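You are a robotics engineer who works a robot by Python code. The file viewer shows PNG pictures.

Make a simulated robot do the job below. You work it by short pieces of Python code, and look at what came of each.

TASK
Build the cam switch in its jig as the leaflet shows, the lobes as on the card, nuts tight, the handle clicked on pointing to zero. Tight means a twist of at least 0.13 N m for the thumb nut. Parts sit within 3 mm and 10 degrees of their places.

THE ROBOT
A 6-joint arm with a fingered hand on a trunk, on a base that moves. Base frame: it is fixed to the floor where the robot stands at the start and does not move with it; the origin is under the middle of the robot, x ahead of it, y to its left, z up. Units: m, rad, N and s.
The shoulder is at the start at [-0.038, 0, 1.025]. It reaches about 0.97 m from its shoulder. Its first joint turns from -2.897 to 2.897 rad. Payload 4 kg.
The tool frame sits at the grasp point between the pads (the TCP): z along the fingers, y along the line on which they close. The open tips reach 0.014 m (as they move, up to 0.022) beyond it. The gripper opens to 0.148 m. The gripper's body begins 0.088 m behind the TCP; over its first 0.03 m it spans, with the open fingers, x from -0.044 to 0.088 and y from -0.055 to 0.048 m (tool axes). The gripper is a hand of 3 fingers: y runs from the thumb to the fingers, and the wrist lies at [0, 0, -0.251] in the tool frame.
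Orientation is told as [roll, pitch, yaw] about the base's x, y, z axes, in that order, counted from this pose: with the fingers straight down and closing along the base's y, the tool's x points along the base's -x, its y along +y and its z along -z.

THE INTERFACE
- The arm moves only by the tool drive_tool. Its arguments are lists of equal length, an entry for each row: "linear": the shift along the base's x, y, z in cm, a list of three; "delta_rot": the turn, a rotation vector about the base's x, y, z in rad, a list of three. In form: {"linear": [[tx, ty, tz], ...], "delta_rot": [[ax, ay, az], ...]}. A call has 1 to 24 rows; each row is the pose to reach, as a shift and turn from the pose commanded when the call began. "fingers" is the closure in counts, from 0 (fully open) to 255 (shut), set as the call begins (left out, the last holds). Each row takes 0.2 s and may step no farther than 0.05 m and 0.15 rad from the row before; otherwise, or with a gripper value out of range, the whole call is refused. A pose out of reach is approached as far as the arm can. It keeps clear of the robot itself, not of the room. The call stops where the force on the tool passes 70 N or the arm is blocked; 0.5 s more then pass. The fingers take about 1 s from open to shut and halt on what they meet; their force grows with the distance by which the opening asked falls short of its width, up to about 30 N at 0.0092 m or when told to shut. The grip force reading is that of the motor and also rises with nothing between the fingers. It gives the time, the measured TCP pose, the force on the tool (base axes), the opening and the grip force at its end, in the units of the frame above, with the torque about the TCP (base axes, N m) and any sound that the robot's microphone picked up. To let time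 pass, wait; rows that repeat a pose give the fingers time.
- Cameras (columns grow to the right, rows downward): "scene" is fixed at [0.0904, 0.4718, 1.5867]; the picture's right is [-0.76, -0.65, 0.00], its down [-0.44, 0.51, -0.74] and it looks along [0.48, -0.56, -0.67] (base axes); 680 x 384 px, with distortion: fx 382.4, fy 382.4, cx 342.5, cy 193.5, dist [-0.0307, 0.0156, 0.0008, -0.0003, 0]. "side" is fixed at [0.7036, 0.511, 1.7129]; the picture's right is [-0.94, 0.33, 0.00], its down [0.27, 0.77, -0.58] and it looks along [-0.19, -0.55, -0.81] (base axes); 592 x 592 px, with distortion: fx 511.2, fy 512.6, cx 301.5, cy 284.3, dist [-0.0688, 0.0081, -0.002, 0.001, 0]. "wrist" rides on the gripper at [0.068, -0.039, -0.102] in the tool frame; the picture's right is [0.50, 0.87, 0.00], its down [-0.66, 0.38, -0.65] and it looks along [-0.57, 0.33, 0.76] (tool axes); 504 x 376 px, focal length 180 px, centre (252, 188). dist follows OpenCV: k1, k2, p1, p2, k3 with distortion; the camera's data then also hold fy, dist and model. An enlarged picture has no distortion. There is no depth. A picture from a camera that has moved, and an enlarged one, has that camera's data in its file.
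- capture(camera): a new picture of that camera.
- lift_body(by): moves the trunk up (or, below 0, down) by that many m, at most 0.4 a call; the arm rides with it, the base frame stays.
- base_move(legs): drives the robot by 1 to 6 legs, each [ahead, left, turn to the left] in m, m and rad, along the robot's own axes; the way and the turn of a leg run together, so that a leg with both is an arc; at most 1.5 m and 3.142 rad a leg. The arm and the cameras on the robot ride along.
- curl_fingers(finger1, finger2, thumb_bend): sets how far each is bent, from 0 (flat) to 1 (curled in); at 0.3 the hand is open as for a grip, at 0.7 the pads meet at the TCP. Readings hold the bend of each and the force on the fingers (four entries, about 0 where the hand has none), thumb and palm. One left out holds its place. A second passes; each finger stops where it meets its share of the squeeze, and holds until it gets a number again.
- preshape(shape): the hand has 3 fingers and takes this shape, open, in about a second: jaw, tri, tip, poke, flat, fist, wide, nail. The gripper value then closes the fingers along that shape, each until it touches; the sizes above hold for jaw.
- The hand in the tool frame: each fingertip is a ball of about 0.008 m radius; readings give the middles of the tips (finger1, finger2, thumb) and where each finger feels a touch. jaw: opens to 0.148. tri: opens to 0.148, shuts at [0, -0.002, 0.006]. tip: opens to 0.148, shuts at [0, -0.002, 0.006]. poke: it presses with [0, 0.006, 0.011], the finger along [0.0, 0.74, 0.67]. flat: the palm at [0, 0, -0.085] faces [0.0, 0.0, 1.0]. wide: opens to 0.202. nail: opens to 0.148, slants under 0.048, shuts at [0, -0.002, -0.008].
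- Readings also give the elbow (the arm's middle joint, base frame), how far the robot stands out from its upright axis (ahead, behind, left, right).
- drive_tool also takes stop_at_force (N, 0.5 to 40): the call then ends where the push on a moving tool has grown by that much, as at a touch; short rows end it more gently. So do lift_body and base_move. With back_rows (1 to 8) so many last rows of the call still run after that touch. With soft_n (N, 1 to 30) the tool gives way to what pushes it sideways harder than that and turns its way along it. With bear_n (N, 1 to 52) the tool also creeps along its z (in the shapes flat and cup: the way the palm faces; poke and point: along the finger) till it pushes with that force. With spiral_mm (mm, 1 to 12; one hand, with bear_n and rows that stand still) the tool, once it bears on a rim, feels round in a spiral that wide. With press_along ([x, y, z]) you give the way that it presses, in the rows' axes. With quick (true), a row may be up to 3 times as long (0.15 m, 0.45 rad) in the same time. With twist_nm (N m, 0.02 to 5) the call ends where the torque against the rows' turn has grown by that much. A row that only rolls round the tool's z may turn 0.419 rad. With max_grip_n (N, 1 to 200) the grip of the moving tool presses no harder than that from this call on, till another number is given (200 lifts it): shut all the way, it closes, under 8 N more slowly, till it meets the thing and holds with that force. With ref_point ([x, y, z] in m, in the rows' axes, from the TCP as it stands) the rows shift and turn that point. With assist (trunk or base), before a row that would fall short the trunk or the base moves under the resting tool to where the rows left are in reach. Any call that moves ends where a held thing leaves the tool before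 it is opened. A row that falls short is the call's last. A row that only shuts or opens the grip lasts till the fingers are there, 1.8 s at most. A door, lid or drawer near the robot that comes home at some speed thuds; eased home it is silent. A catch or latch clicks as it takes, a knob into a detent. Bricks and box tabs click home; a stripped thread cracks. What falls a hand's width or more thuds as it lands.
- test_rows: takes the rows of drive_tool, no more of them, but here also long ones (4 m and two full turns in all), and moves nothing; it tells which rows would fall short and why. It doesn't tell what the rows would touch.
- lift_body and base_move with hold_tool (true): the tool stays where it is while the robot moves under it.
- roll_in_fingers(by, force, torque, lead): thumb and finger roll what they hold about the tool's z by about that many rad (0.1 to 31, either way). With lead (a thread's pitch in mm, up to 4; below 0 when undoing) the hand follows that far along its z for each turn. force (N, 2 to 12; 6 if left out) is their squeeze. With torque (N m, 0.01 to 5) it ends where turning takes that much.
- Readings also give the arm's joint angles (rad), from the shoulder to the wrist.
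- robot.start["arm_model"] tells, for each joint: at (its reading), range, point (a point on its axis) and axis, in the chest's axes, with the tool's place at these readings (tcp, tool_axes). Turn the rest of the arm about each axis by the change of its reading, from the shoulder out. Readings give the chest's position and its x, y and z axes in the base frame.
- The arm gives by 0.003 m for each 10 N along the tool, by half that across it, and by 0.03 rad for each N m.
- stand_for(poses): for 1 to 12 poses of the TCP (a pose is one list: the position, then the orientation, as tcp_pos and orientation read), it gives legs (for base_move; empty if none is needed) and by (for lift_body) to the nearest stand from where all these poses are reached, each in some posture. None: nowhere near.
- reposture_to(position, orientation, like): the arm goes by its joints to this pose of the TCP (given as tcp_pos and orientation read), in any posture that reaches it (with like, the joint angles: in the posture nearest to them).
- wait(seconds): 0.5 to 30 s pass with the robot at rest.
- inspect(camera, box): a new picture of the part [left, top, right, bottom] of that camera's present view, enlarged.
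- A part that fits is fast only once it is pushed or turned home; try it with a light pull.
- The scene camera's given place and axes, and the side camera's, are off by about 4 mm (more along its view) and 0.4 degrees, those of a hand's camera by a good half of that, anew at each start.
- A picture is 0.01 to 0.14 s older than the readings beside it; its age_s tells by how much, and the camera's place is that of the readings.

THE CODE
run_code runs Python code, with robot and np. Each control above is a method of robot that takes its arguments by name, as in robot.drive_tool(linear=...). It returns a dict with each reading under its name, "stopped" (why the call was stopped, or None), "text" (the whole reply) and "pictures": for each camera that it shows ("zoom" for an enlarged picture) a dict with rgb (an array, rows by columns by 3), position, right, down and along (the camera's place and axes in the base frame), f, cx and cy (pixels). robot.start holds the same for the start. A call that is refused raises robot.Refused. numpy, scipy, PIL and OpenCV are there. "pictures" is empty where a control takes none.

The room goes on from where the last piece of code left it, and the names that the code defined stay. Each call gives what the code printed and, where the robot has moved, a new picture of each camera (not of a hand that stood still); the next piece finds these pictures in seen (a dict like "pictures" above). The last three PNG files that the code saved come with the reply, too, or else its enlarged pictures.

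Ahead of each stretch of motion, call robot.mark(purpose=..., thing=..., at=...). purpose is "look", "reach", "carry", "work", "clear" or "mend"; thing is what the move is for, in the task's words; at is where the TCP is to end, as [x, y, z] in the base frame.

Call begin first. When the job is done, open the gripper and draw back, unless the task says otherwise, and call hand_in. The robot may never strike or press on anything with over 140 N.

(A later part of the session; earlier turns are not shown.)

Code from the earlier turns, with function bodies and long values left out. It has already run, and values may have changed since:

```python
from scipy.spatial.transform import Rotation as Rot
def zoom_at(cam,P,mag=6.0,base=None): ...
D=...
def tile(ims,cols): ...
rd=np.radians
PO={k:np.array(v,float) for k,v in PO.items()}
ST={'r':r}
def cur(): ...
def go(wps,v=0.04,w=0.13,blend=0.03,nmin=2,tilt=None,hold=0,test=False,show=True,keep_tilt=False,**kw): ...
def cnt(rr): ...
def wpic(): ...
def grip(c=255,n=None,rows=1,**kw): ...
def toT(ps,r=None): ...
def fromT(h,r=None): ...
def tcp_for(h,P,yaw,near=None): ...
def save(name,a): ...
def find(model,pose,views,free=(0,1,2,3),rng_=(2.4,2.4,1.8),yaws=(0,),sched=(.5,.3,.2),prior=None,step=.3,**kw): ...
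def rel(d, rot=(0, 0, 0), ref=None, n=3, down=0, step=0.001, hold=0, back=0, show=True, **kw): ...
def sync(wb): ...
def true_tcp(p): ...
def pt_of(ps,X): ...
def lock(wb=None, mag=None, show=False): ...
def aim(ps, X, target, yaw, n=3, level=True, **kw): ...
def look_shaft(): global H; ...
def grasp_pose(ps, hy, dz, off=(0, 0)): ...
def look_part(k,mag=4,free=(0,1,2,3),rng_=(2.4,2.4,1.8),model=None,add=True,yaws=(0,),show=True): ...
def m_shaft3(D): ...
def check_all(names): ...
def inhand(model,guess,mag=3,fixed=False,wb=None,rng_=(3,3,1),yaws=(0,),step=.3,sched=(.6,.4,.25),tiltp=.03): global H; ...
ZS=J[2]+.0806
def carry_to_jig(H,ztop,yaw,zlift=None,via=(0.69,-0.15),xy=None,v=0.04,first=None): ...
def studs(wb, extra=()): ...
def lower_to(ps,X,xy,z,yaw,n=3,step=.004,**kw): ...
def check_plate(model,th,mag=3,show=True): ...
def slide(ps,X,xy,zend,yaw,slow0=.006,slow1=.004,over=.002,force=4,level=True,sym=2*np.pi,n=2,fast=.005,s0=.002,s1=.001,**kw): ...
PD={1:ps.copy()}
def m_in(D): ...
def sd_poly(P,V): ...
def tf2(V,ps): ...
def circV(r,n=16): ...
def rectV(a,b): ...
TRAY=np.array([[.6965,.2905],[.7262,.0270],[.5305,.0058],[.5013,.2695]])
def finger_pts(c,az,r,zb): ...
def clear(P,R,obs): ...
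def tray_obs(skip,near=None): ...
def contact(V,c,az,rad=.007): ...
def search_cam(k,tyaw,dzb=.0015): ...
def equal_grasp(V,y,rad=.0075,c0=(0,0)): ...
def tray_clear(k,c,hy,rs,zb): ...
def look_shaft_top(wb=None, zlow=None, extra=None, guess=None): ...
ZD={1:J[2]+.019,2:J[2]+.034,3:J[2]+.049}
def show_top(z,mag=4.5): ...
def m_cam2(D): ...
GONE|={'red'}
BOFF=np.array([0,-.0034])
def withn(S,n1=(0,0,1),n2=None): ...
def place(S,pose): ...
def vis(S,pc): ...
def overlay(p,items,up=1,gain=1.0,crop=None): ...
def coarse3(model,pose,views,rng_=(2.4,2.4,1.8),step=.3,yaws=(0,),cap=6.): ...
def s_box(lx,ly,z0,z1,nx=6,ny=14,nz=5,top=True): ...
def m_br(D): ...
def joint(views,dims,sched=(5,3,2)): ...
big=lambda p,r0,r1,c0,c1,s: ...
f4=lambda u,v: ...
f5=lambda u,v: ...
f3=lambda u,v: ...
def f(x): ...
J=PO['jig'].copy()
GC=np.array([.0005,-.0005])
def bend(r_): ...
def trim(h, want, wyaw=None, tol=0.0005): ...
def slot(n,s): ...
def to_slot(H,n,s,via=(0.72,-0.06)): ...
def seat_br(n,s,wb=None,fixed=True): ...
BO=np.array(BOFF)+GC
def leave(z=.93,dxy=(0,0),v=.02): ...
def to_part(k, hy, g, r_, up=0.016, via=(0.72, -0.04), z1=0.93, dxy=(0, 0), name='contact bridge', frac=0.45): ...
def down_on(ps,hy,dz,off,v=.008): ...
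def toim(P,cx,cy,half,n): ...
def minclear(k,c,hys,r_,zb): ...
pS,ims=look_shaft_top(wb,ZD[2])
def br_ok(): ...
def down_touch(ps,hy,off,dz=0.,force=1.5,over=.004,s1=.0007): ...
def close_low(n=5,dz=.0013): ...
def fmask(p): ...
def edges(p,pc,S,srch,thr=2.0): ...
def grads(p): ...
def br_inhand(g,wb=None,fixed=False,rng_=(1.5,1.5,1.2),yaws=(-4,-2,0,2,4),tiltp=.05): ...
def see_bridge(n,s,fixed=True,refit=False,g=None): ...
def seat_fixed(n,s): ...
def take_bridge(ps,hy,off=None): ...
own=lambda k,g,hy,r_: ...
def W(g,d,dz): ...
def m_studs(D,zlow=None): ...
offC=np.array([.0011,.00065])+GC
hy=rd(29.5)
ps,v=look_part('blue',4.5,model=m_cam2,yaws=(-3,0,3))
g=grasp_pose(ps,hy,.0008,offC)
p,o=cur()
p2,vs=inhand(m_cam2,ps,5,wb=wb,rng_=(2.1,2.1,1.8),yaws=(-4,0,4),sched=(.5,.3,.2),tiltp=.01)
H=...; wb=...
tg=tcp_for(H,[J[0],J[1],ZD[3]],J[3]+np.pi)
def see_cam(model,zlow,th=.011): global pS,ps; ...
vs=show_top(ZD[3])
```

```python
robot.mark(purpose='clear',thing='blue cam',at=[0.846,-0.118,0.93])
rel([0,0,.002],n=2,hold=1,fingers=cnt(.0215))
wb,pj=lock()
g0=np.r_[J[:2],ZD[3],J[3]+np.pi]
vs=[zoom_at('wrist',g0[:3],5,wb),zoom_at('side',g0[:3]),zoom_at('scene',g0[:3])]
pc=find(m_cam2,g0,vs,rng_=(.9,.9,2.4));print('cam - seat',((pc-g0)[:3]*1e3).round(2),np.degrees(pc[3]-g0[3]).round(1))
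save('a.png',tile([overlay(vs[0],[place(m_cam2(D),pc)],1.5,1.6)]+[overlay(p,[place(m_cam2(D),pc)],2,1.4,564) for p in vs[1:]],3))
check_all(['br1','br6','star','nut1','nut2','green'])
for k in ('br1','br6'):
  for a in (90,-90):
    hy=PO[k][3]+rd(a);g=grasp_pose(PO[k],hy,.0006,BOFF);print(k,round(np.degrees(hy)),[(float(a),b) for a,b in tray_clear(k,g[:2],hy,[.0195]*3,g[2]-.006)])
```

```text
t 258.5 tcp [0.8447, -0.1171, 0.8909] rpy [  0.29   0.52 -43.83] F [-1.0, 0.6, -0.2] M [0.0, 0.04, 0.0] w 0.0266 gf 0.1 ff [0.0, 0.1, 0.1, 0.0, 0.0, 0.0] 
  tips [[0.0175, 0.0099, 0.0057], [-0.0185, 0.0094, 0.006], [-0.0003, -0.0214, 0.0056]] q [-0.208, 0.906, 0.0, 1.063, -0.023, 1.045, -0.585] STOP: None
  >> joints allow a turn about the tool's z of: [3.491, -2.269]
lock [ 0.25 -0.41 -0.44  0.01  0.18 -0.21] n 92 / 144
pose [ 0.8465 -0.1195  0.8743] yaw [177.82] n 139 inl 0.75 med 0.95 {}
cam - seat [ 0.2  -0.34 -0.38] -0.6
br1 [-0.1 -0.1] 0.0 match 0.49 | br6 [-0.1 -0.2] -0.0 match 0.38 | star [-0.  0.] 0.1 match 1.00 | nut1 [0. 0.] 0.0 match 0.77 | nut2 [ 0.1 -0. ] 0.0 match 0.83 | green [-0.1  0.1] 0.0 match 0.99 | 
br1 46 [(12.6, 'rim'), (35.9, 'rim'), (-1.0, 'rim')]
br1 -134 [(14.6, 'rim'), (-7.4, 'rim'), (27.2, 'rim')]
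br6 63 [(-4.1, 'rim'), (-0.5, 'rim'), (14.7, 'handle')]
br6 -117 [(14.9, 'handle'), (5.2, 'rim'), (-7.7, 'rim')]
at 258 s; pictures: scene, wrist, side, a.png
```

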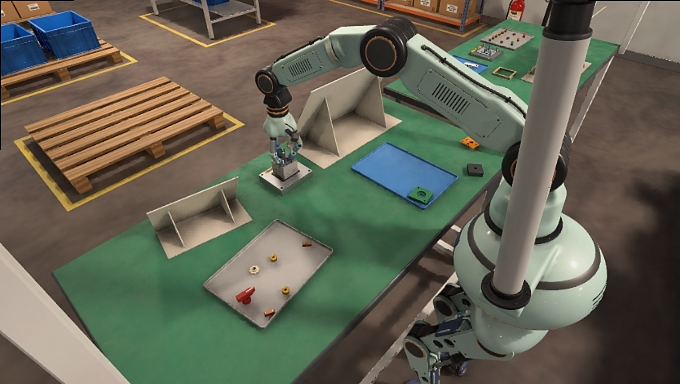

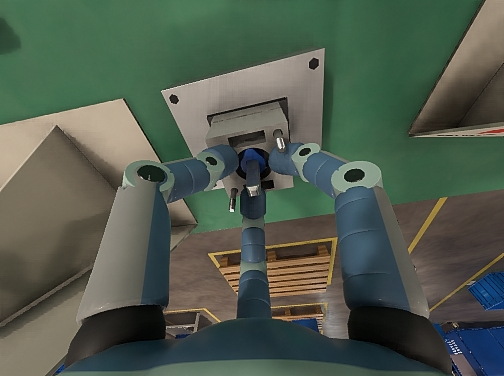

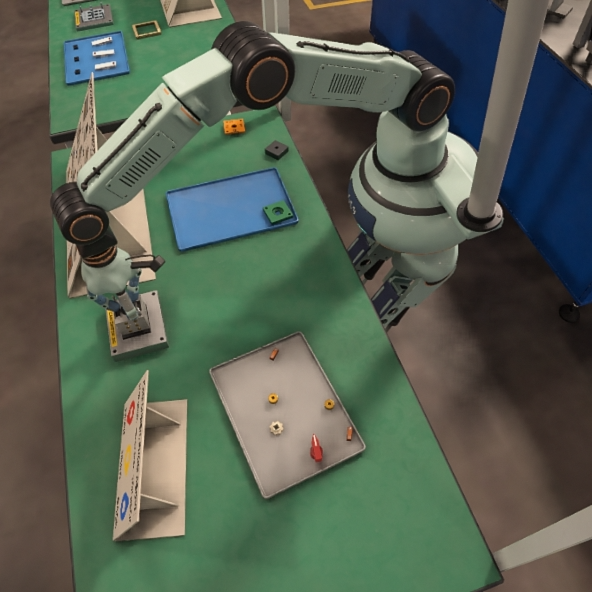

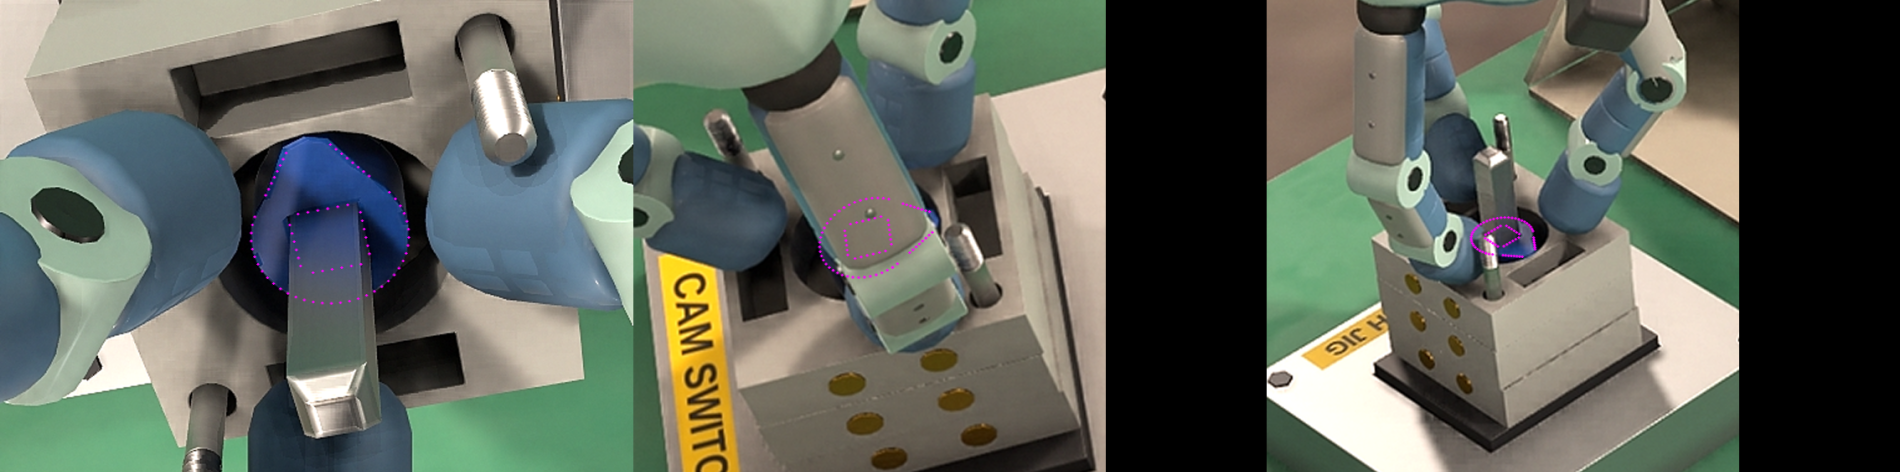

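```python
off1=BO+[-.0010,-.0011]
hy=PO['br1'][3]+np.pi/2;g=grasp_pose(PO['br1'],hy,-.0003,off1)
print(tray_clear('br1',grasp_pose(PO['br1'],hy,0,off1-GC)[:2],hy,[.019]*3,.8132))
to_part('br1',hy,g,.019,via=(0.72,-0.06))
ps,v=look_part('br1',5,yaws=(-3,0,3))
```

```text
[(np.float64(14.2), 'rim'), (np.float64(37.0), 'rim'), (np.float64(0.3), 'rim')]
t 262.6 tcp [0.5959, 0.0427, 0.8359] rpy [ 0.    0.11 45.84] F [-0.3, -0.3, 0.3] M [0.01, 0.0, -0.03] w 0.0228 gf 0.0 ff [0.0, 0.0, 0.0, 0.0, 0.0, 0.1] 
  tips [[0.0159, 0.0099, 0.0064], [-0.0166, 0.0105, 0.0058], [-0.0005, -0.0186, 0.0057]] q [-0.644, 0.665, 0.0, 1.847, -0.162, 0.531, -1.588] STOP: None
  >> joints allow a turn about the tool's z of: [4.538, -1.396]
pose [0.5975 0.0367 0.8149] yaw [-44.53] n 89 inl 0.75 med 1.13 {}
br1 seen - stored mm [ 0.04 -0.21  1.1 ] tcp(pic) [0.5959 0.0405 0.8377]
at 263 s; pictures: scene, wrist, side, a.png
```

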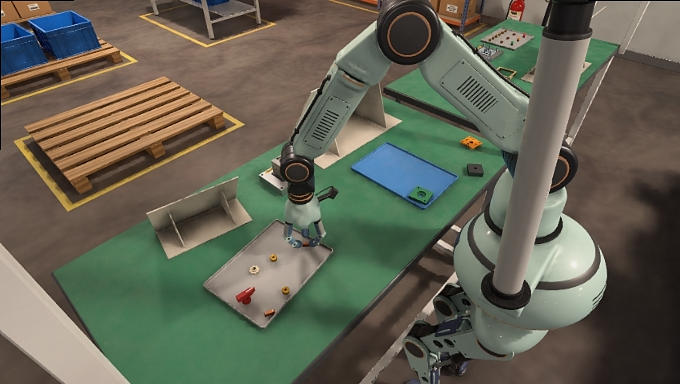

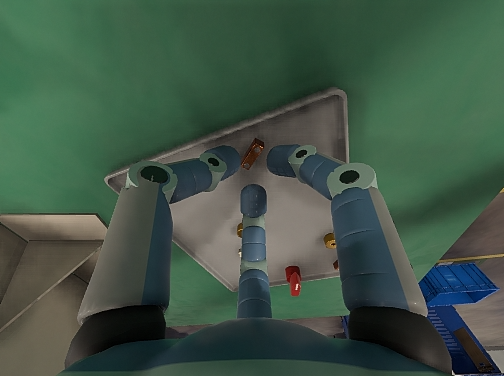

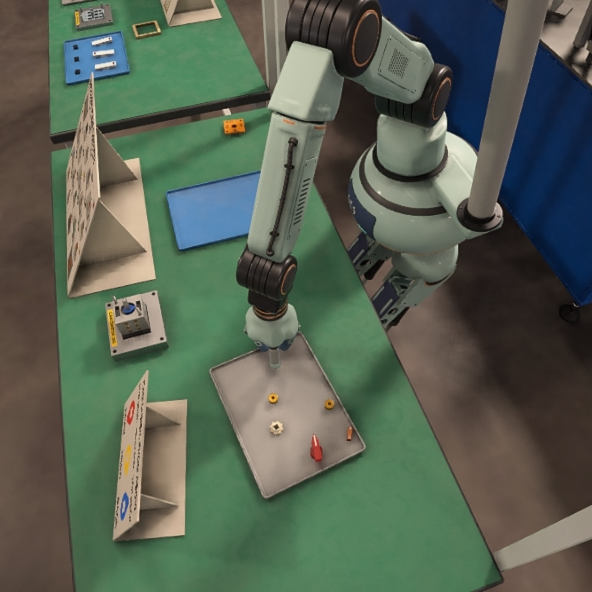

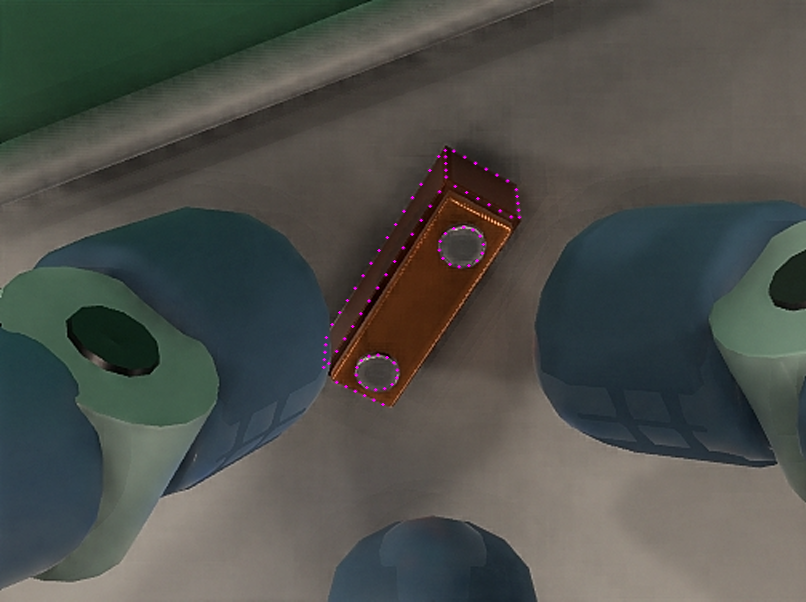

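```python
def take_bridge(ps,hy,off=None,touch=True):
    off=BO if off is None else off
    if touch: down_touch(ps,hy,off)
    wb=wpic();sync(wb)
    p2,vs=br_inhand(fromT((np.array([*off,-.0054]),Rot.from_euler('z',ps[3]-hy))),wb,rng_=(2.1,2.1,1.8))
    save('a.png',overlay(vs[0],[place(m_br(D),p2)],1.6,1.3))
    if abs(H[0][0])<.0021 and abs(H[0][1]+.004)<.0021 and H[0][2]>-.0060:
        close_low();wb=wpic();sync(wb)
        p2,vs=br_inhand(p2,wb);save('b.png',overlay(vs[0],[place(m_br(D),p2)],1.6,1.3))
    else: print('NOT CLOSED')
    return p2
p2=take_bridge(ps,ps[3]+np.pi/2,off1)
```

```text
t 264.7 tcp [0.593, 0.0405, 0.8203] rpy [-0.06 -0.06 45.84] F [0.1, 0.0, 0.8] M [0.01, -0.01, 0.01] w 0.0228 gf 0.0 ff [0.1, 0.3, 0.1, 0.0, 0.1, 0.0] 
  tips [[0.0159, 0.0099, 0.0064], [-0.0166, 0.0105, 0.0058], [-0.0005, -0.0186, 0.0057]] q [-0.642, 0.698, 0.0, 1.848, -0.171, 0.496, -1.576] STOP: stopped in row 8: the force on the tool changed by as much as was asked; the commanded pose now lies on the row's line, as far along as the tool got
  >> touch: [-, [-0.0149, 0.0089, 0.0145], -] | joints allow a turn about the tool's z of: [4.538, -1.396] | stopped in row 8: the force on the tool changed by as much as was asked; the commanded pose now lies on the row's line, as far along as the tool got
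pose [0.5974 0.0376 0.8132] yaw [-44.27   0.22   0.2 ] n 86 inl 0.83 med 0.62 {}
in hand mm [ 0.61 -5.1  -6.44] [  0.15   0.36 -89.96]
NOT CLOSED
at 265 s; pictures: scene, wrist, side, a.png
```

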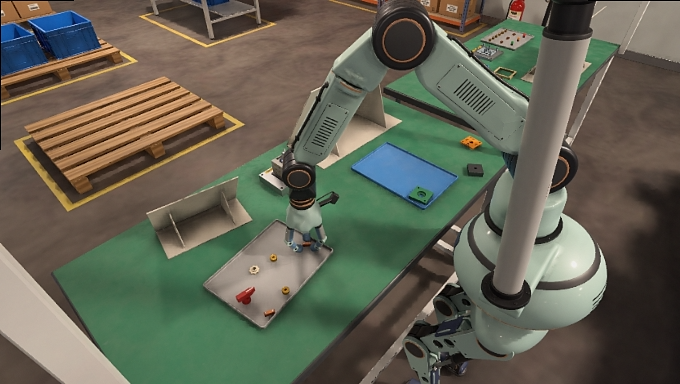

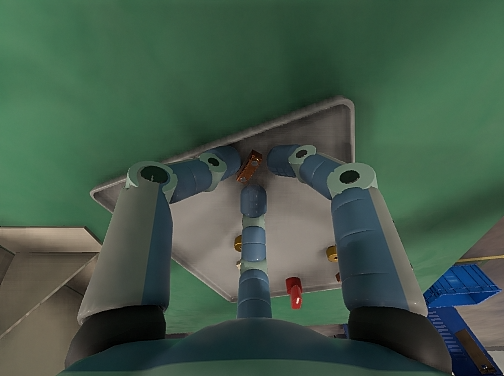

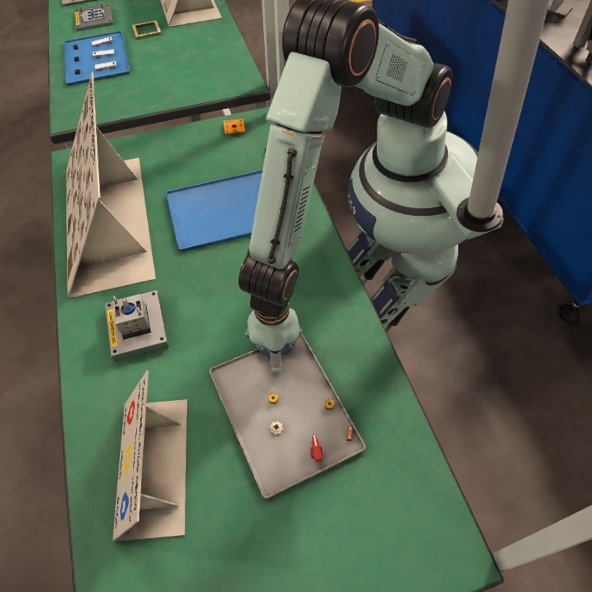

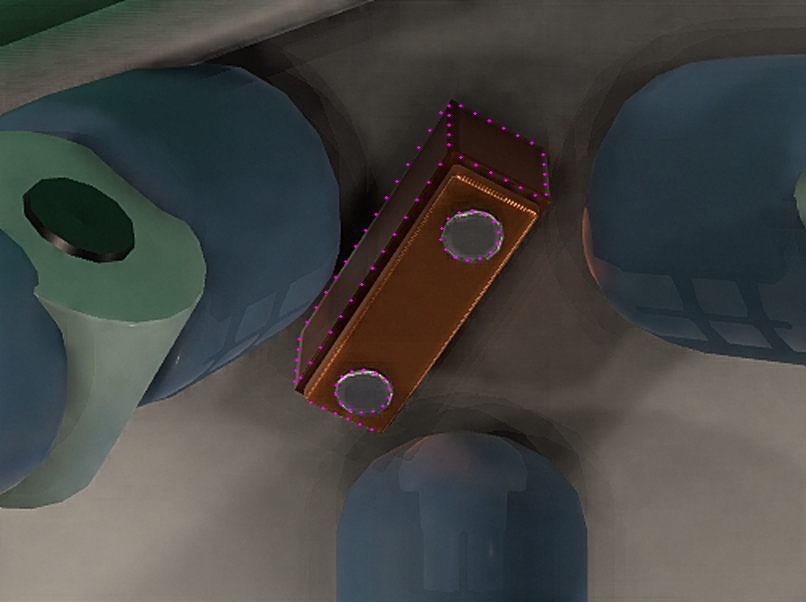

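```python
close_low();wb=wpic();sync(wb)
p2,vs=br_inhand(fromT((np.array([0,-.0043,-.0055]),H[1])),wb);save('b.png',overlay(vs[0],[place(m_br(D),p2)],1.6,1.3))
```

```text
t 266.2 tcp [0.594, 0.0416, 0.8182] rpy [-0.06 -0.06 45.84] F [-0.3, 0.2, 1.9] M [0.01, 0.0, 0.01] w 0.0147 gf 5.7 ff [2.3, 2.4, 0.0, 0.1, 5.0, 0.0] 
  tips [[0.0076, 0.0053, 0.0038], [-0.0077, 0.0055, 0.0041], [0.0004, -0.0135, 0.0049]] q [-0.642, 0.7, 0.0, 1.848, -0.173, 0.492, -1.574] STOP: None
  >> mean force: [0.28, 0.01, 2.37] | touch: [[0.0072, -0.0002, 0.0049], [-0.0073, -0.0002, 0.0046], [0.0001, -0.01, 0.0073]] | joints allow a turn about the tool's z of: [4.538, -1.396]
pose [0.5971 0.0368 0.814 ] yaw [-43.12   0.18   0.06] n 50 inl 0.84 med 0.6 {}
in hand mm [ 0.38 -5.01 -5.38] [  0.2    0.32 -88.89]
at 266 s; pictures: scene, wrist, side, b.png
```

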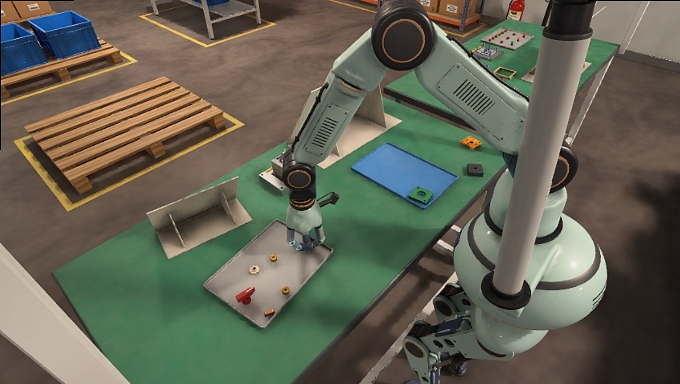

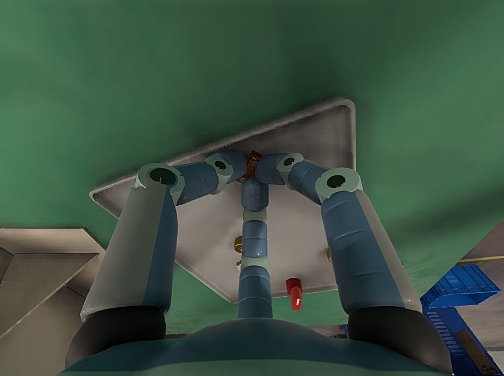

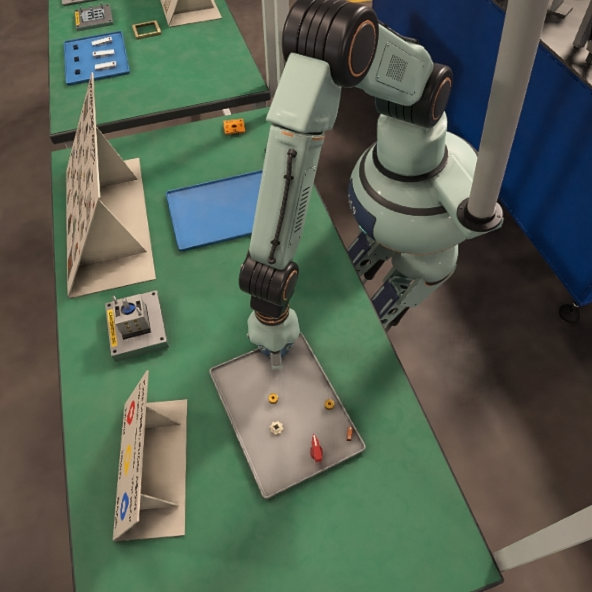

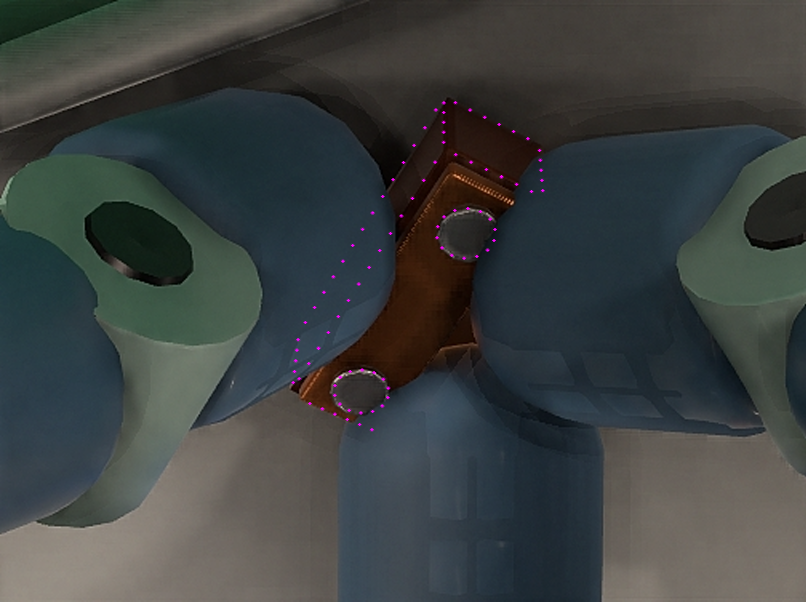

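```python
GONE.add('br1')
H=(np.array([.0002,-.0046,-.0059]),Rot.from_euler('z',rd(-89.5)))
r=to_slot(H,3,1)
if not r['stopped']: ps=see_bridge(3,1)
```

```text
t 269.0 tcp [0.863, -0.1178, 0.9255] rpy [-1.100e-01 -6.000e-02  8.795e+01] F [0.4, 0.1, -0.4] M [0.03, -0.03, -0.02] w 0.0142 gf 4.9 ff [2.0, 2.0, 0.1, 0.1, 3.3, 0.0] 
  tips [[0.0074, 0.0067, 0.004], [-0.0078, 0.0051, 0.0045], [0.0004, -0.0135, 0.0049]] q [-0.206, 0.916, 0.0, 0.935, -0.028, 1.157, -2.889] STOP: None
  >> touch: [[0.0055, 0.0014, 0.0056], [-0.007, -0.0001, 0.0053], [-0.0009, -0.0081, 0.0061]] | joints allow a turn about the tool's z of: [5.76, 0.0]
lock [ 0.15 -1.54 -0.36  0.06 -0.13 -0.55] n 103 / 144
pose [ 0.8693 -0.1205  0.92  ] yaw [-2.67  0.28  0.33] n 79 inl 0.81 med 0.69 {}
in hand mm [ 0.06 -5.38 -5.57] [  0.26   0.47 -90.63]
bottom - slot mm [ 1.51 -1.09 36.1 ] yaw -1.35 tilt [0.3 0.3]
at 269 s; pictures: scene, wrist, side, a.png
```

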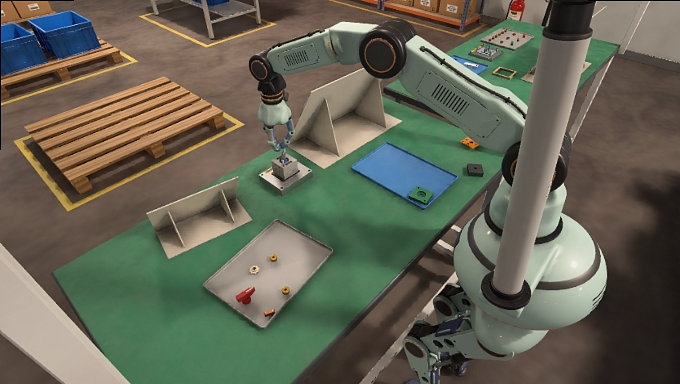

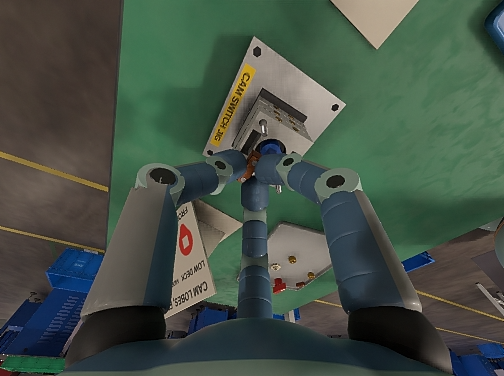

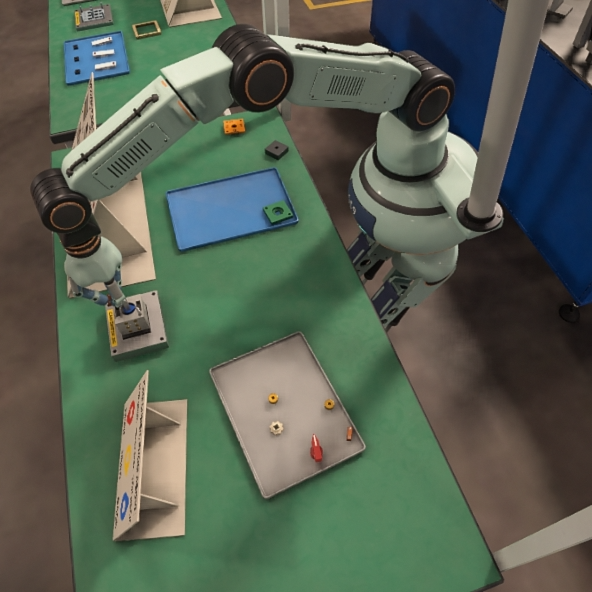

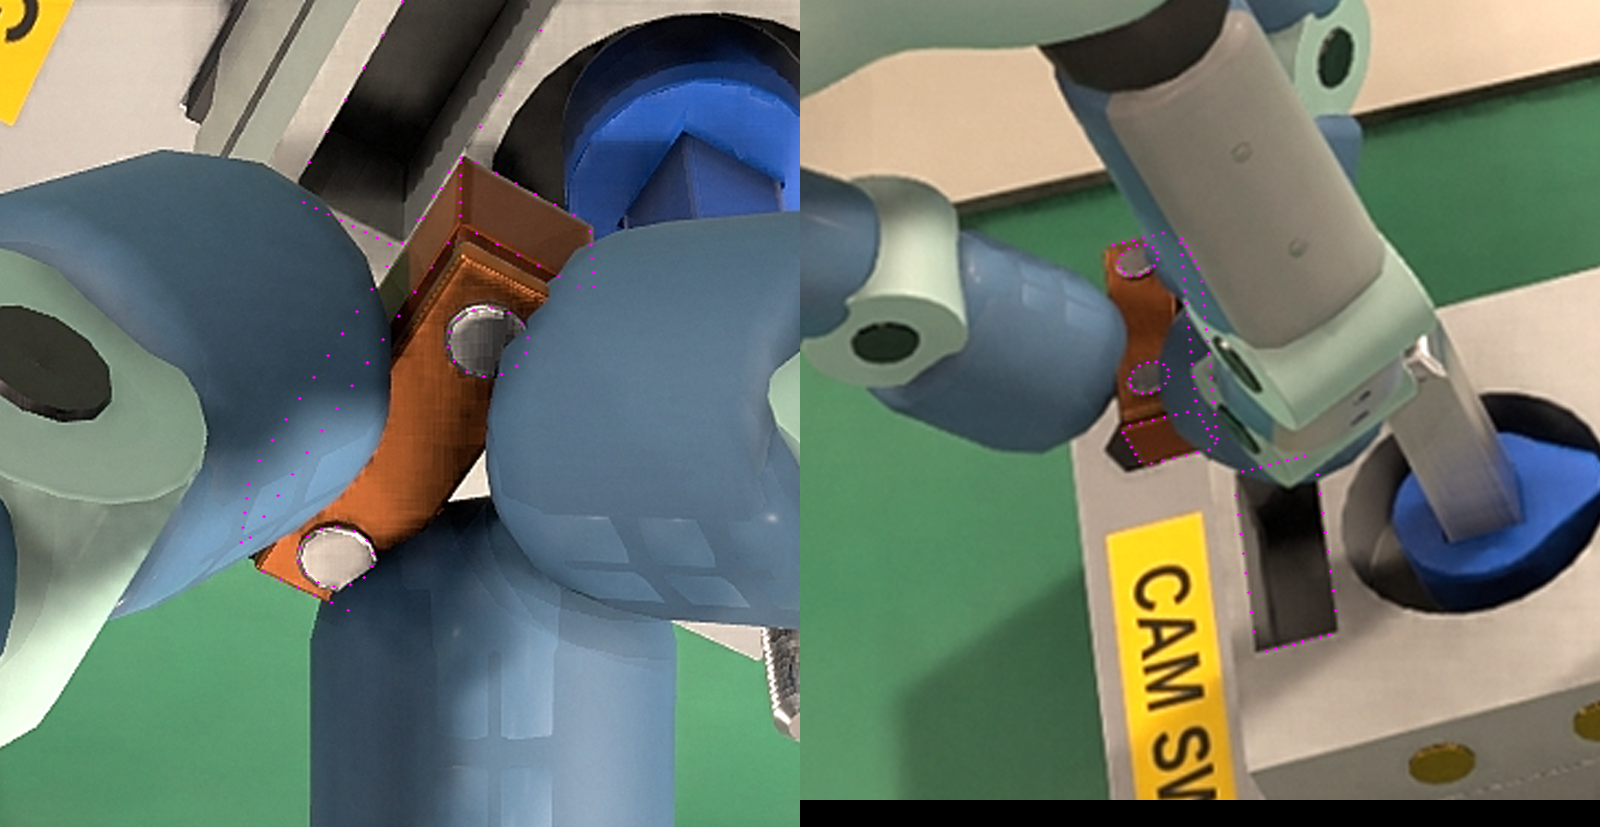

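```python
T=slot(3,1);q=ps.copy();q[4]=rd(1.1);q[5]=rd(1.0)
slide(q,[0,0,-.0088],T[:2]+[.0007,0],T[2]+.003,T[3]-rd(.2),sym=np.pi,force=3,slow0=.012,s0=.004,slow1=.003,over=0,fast=.005,s1=.003,n=2)
ps=see_bridge(3,1,refit=True)
```

```text
shift mm [-0.69  1.    0.  ] turn [-1.09 -1.01  1.15] down 33.1
t 271.4 tcp [0.8633, -0.1175, 0.8918] rpy [-0.97  0.97 89.04] F [0.1, 0.6, 0.1] M [0.0, 0.02, 0.01] w 0.0142 gf 4.8 ff [2.1, 2.0, 0.0, 0.1, 3.3, 0.1] 
  tips [[0.0069, 0.0052, 0.0035], [-0.0064, 0.0049, 0.0036], [0.0004, -0.0135, 0.0049]] q [-0.215, 0.946, 0.0, 0.977, -0.054, 1.075, -2.883] STOP: None
  >> touch: [[0.0056, 0.0013, 0.0053], [-0.0058, 0.0004, 0.0053], [-0.0003, -0.008, 0.0062]] | joints allow a turn about the tool's z of: [5.76, 0.0]
lock [-0.25 -0.65 -0.43 -0.03 -0.03 -0.52] n 87 / 144
pose [ 0.8683 -0.1194  0.8866] yaw [-1.29 -0.77  1.29] n 90 inl 0.83 med 0.66 {}
in hand mm [ 0.1  -5.37 -5.63] [  0.15   2.26 -90.18]
deck moved [ 0.02 -0.36 -0.29]
bottom - slot mm [0.35 0.24 2.95] yaw 0.03 tilt [-0.8  1.3]
at 271 s; pictures: scene, wrist, side, a.png
```

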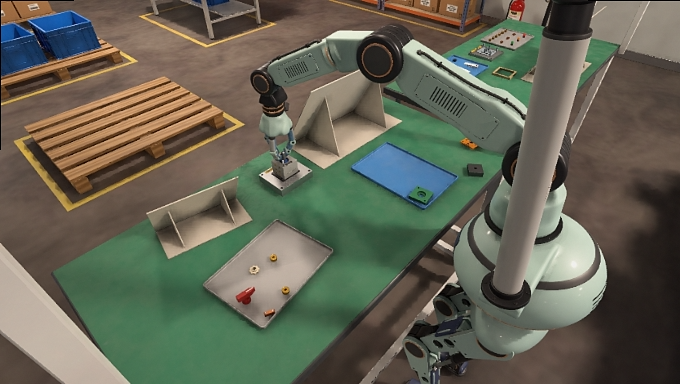

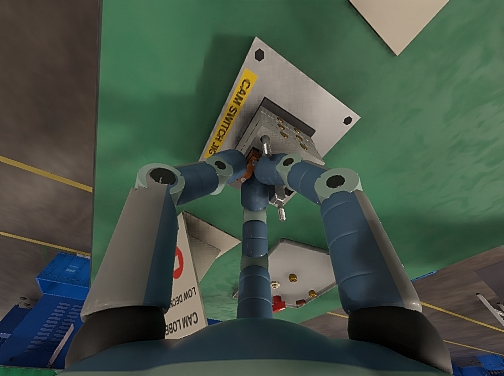

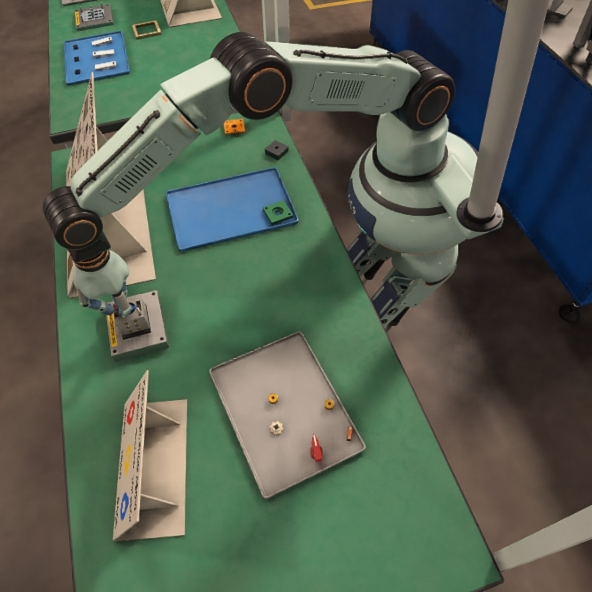

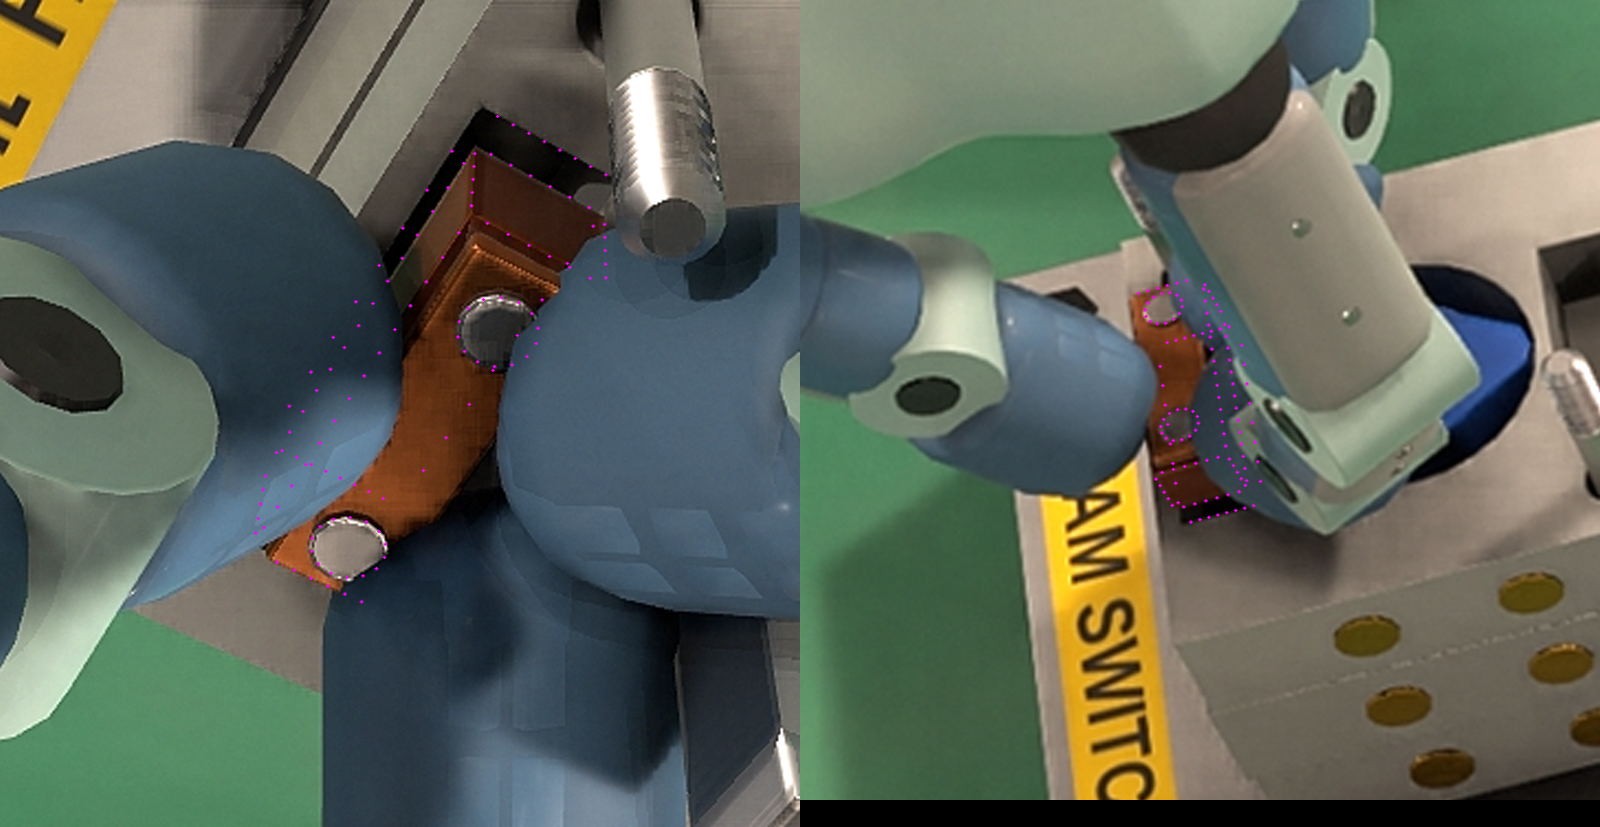

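```python
T=slot(3,1)
slide(ps,[0,0,-.0088],T[:2],T[2]-.0013,ps[3],sym=np.pi,force=2.0,slow0=0,slow1=.006,over=0.0003,s1=.001,n=1,level=False)
ps=see_bridge(3,1,refit=True)
```

```text
shift mm [-0.36 -0.23  0.  ] turn [0. 0. 0.] down 4.3
t 272.9 tcp [0.863, -0.1184, 0.8866] rpy [-0.97  0.97 89.04] F [-0.3, 0.1, -0.1] M [0.0, -0.01, 0.0] w 0.0133 gf 4.9 ff [0.0, 0.3, 0.0, 0.0, 0.0, 0.0] 
  tips [[0.0075, 0.0036, 0.0032], [-0.0074, 0.0045, 0.0037], [0.0006, -0.0108, 0.0036]] q [-0.215, 0.953, 0.0, 0.977, -0.054, 1.068, -2.883] STOP: None
  >> joints allow a turn about the tool's z of: [5.76, 0.0]
lock [ 0.43 -1.65 -0.38  0.05 -0.06 -0.05] n 18 / 144
pose [ 0.8677 -0.1207  0.8811] yaw [-1.41 -1.92  0.09] n 33 inl 0.79 med 0.27 {}
in hand mm [-1.06 -4.7  -7.05] [ -1.17   1.1  -90.31]
deck moved [0.56 0.63 0.12]
bottom - slot mm [-0.63 -1.86 -2.66] yaw 0.03 tilt [-1.9  0.1]
at 273 s; pictures: scene, wrist, side, a.png
```

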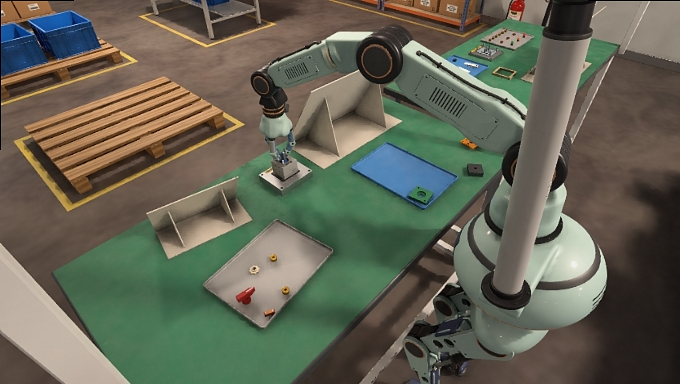

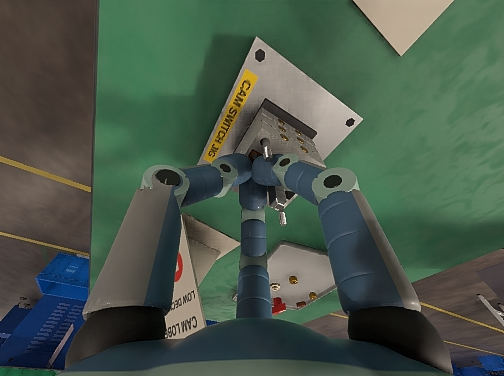

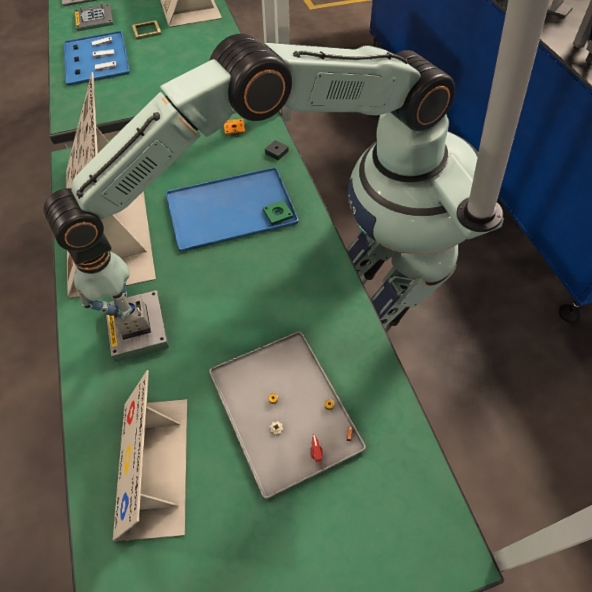

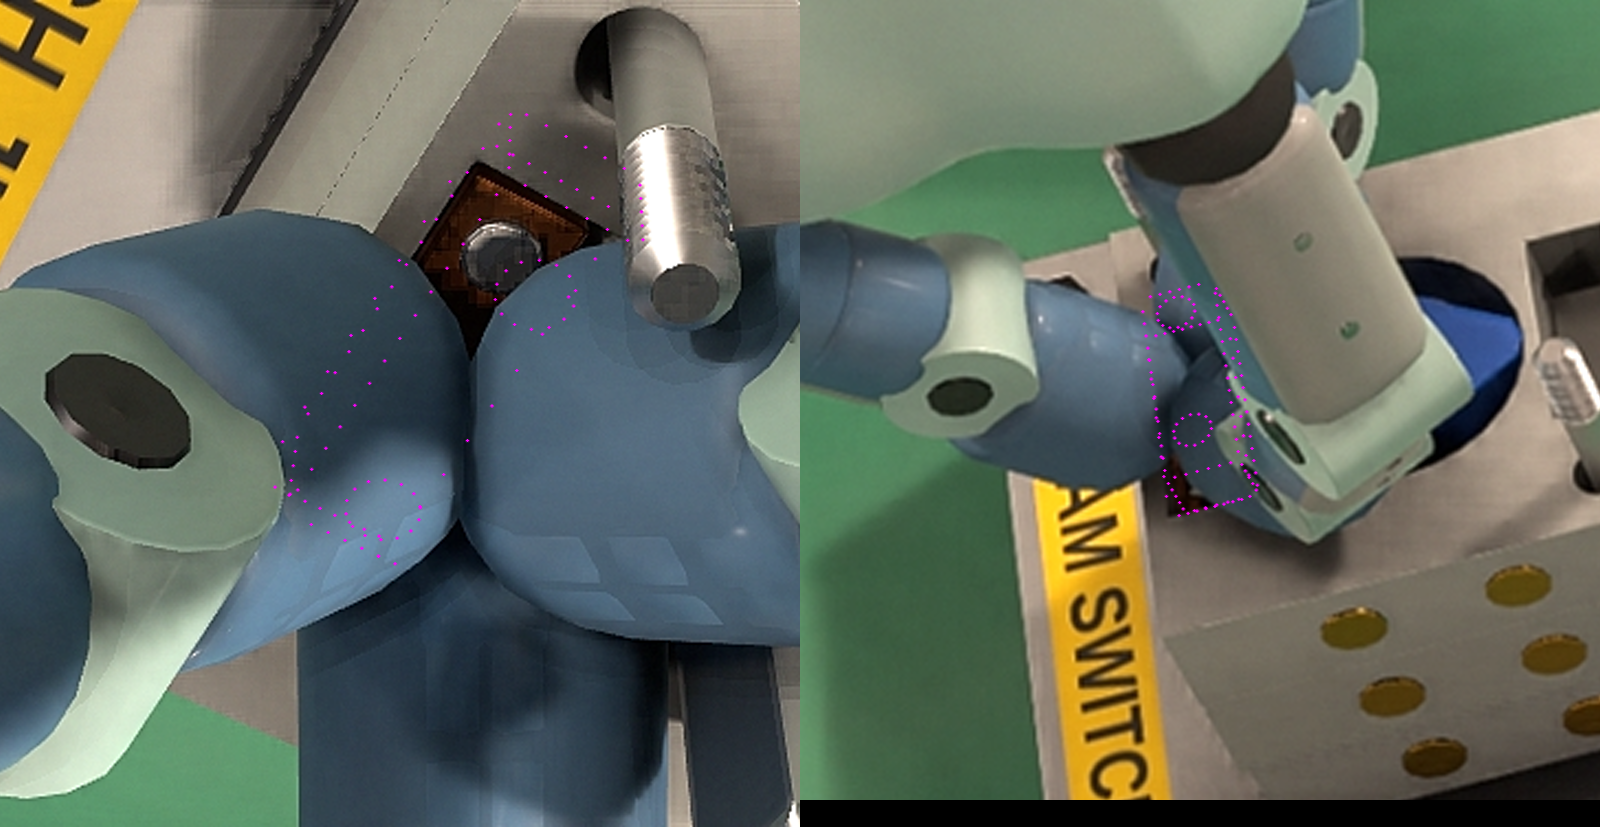

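```python
PD[3][:3]-=np.array([.56,.63,.12])*1e-3
hy=PO['br6'][3]+np.pi/2;u=Rot.from_euler('z',hy).apply([0,-1,0])[:2];ux=Rot.from_euler('z',hy).apply([1,0,0])[:2];print(u,ux)
g=grasp_pose(PO['br6'],hy,0,BOFF)
for r_ in (.018,.019):
  for sx in (0,.001):
    print('r',r_,'sx',sx)
    for d in (0,.002,.004,.006,.008,.010):
        print('  d',d,[ (z,[float(a) for a,b in tray_clear('br6',g[:2]+u*d+ux*sx,hy,[r_]*3,.8132+z*1e-3)][:3]) for z in (0,2,4)])
```

```text
[ 0.88916139 -0.45759373] [0.45759373 0.88916139]
r 0.018 sx 0
  d 0 [(0, [-5.3, 0.3, 15.0]), (2, [-4.0, 1.8, 16.0]), (4, [-2.4, 3.4, 16.9])]
  d 0.002 [(0, [-6.6, 1.0, 13.7]), (2, [-5.0, 2.5, 14.7]), (4, [-3.2, 4.1, 15.4])]
  d 0.004 [(0, [-7.6, 1.7, 12.5]), (2, [-5.6, 3.3, 13.4]), (4, [-3.7, 4.8, 13.9])]
  d 0.006 [(0, [-7.7, 2.4, 11.5]), (2, [-5.7, 3.9, 11.9]), (4, [-3.7, 5.5, 12.5])]
  d 0.008 [(0, [-7.7, 3.1, 10.2]), (2, [-5.7, 4.6, 10.6]), (4, [-3.7, 6.2, 11.2])]
  d 0.01 [(0, [-7.2, 3.8, 9.0]), (2, [-5.4, 5.4, 9.4]), (4, [-3.5, 6.9, 10.0])]
r 0.018 sx 0.001
  d 0 [(0, [-5.7, -0.2, 14.5]), (2, [-4.4, 1.3, 15.4]), (4, [-2.7, 2.9, 16.4])]
  d 0.002 [(0, [-7.0, 0.5, 13.1]), (2, [-5.3, 2.0, 14.1]), (4, [-3.4, 3.6, 14.8])]
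  d 0.004 [(0, [-7.7, 1.2, 11.9]), (2, [-5.7, 2.7, 12.8]), (4, [-3.7, 4.3, 13.3])]
  d 0.006 [(0, [-7.7, 1.8, 10.8]), (2, [-5.7, 3.4, 11.3]), (4, [-3.7, 5.0, 11.8])]
  d 0.008 [(0, [-7.7, 2.6, 9.5]), (2, [-5.7, 4.1, 9.9]), (4, [-3.7, 5.7, 10.5])]
  d 0.01 [(0, [-6.9, 3.2, 8.2]), (2, [-5.2, 4.8, 8.6]), (4, [-3.4, 6.3, 9.2])]
r 0.019 sx 0
  d 0 [(0, [-4.5, -0.3, 14.8]), (2, [-3.4, 1.3, 15.8]), (4, [-1.9, 2.8, 16.5])]
  d 0.002 [(0, [-5.9, 0.5, 13.5]), (2, [-4.5, 2.0, 14.4]), (4, [-2.8, 3.6, 14.9])]
  d 0.004 [(0, [-7.1, 1.2, 12.4]), (2, [-5.4, 2.7, 12.9]), (4, [-3.5, 4.2, 13.5])]
  d 0.006 [(0, [-7.7, 1.8, 11.2]), (2, [-5.7, 3.4, 11.5]), (4, [-3.7, 4.9, 12.1])]
  d 0.008 [(0, [-7.7, 2.6, 9.8]), (2, [-5.7, 4.1, 10.2]), (4, [-3.7, 5.7, 10.8])]
  d 0.01 [(0, [-7.6, 3.3, 8.6]), (2, [-5.7, 4.8, 9.1]), (4, [-3.7, 6.4, 9.7])]
r 0.019 sx 0.001
  d 0 [(0, [-5.0, -0.8, 14.2]), (2, [-3.8, 0.8, 15.2]), (4, [-2.3, 2.3, 15.9])]
  d 0.002 [(0, [-6.4, -0.1, 12.9]), (2, [-4.8, 1.5, 13.8]), (4, [-3.1, 3.0, 14.3])]
  d 0.004 [(0, [-7.4, 0.7, 11.7]), (2, [-5.5, 2.2, 12.3]), (4, [-3.6, 3.8, 12.8])]
  d 0.006 [(0, [-7.7, 1.3, 10.5]), (2, [-5.7, 2.9, 10.8]), (4, [-3.7, 4.4, 11.4])]
  d 0.008 [(0, [-7.7, 2.0, 9.1]), (2, [-5.7, 3.6, 9.5]), (4, [-3.7, 5.1, 10.1])]
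  d 0.01 [(0, [-7.4, 2.8, 7.8]), (2, [-5.5, 4.3, 8.3]), (4, [-3.6, 5.8, 8.9])]
at 273 s; pictures: none, as the robot has not moved
```

```python
B=PO['br6'];hy=B[3]-np.pi/2;dB=np.array([np.cos(hy-np.pi/2),np.sin(hy-np.pi/2)]);aB=np.array([-np.sin(B[3]),np.cos(B[3])]);print(np.degrees(hy),dB,aB)
own6=[('strip',tf2(rectV(.007,.023),B),.8138,False),('body',tf2(rectV(.008,.024),B),.8123,False)]
rim=[('rim',TRAY,.812,True)]
r_=.0195
for a in (0,.002,.004):
    for z in np.arange(7,3,-.5):
        ok=[]
        for b in np.arange(.002,.022,.00025):
            c=B[:2]+dB*(b-r_)+aB*a;P=finger_pts(c,hy-np.pi/2,r_,.8132+z*1e-3)
            ok.append((min(clear(*P,rim)[0],clear(*P,own6)[0]),b))
        print(a,z,np.round(np.array(max(ok))*1e3,1),end=' | ')
    print()
for b in np.arange(.010,-.008,-.002):
    c=B[:2]+dB*(b-r_)+aB*.001;zs=[z for z in np.arange(-1,9,.25) if clear(*finger_pts(c,hy-np.pi/2,r_,.8132+z*1e-3),rim)[0]>0]
    print(round(b*1e3),zs[0],[(float(x),y) for x,y in tray_clear('br6',c,hy,[r_]*3,.8132+zs[0]*1e-3)])
v=zoom_at('side',B[:3]);save('a.png',overlay(v,[place(m_br(D),B),np.c_[np.array([TRAY[3]+(TRAY[2]-TRAY[3])*t for t in np.linspace(0,.4,60)]+[TRAY[3]+(TRAY[0]-TRAY[3])*t for t in np.linspace(0,.4,50)]),np.full(110,.812),np.tile([1,0,0],(110,1))]],2,1.3))
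```

```text
-117.2319437350035 [-0.88916139  0.45759373] [0.45759373 0.88916139]
0 7.0 [0.4 9.3] | 0 6.5 [-0.1  9.3] | 0 6.0 [-0.5  9. ] | 0 5.5 [-0.8  9. ] | 0 5.0 [-1.3  9. ] | 0 4.5 [-1.7  8.8] | 0 4.0 [-2.   8.8] | 0 3.5 [-2.4  8.8] | 
0.002 7.0 [0.7 9.8] | 0.002 6.5 [0.3 9.8] | 0.002 6.0 [-0.1  9.5] | 0.002 5.5 [-0.5  9.5] | 0.002 5.0 [-0.9  9.5] | 0.002 4.5 [-1.3  9.3] | 0.002 4.0 [-1.5  9.3] | 0.002 3.5 [-1.9  9.3] | 
0.004 7.0 [ 1.  10.3] | 0.004 6.5 [ 0.6 10.3] | 0.004 6.0 [ 0.3 10. ] | 0.004 5.5 [-0.1 10. ] | 0.004 5.0 [-0.5 10. ] | 0.004 4.5 [-0.8 10. ] | 0.004 4.0 [-1.1  9.8] | 0.004 3.5 [-1.4  9.8] | 
10 6.75 [(11.7, 'handle'), (12.6, 'rim'), (0.1, 'rim')]
8 5.75 [(9.6, 'handle'), (11.6, 'nut2'), (0.1, 'rim')]
6 4.0 [(7.1, 'handle'), (9.6, 'nut2'), (0.0, 'rim')]
4 2.5 [(4.8, 'handle'), (8.0, 'nut2'), (0.1, 'rim')]
2 0.75 [(2.4, 'handle'), (6.5, 'nut2'), (0.1, 'rim')]
0 -1.0 [(0.1, 'handle'), (5.1, 'nut2'), (0.0, 'rim')]
-2 -1.0 [(-1.8, 'handle'), (4.7, 'nut2'), (1.2, 'rim')]
-4 -1.0 [(-3.6, 'handle'), (4.4, 'nut2'), (2.4, 'rim')]
-6 -1.0 [(-5.3, 'handle'), (4.4, 'nut2'), (3.5, 'rim')]
at 273 s; pictures: a.png
```

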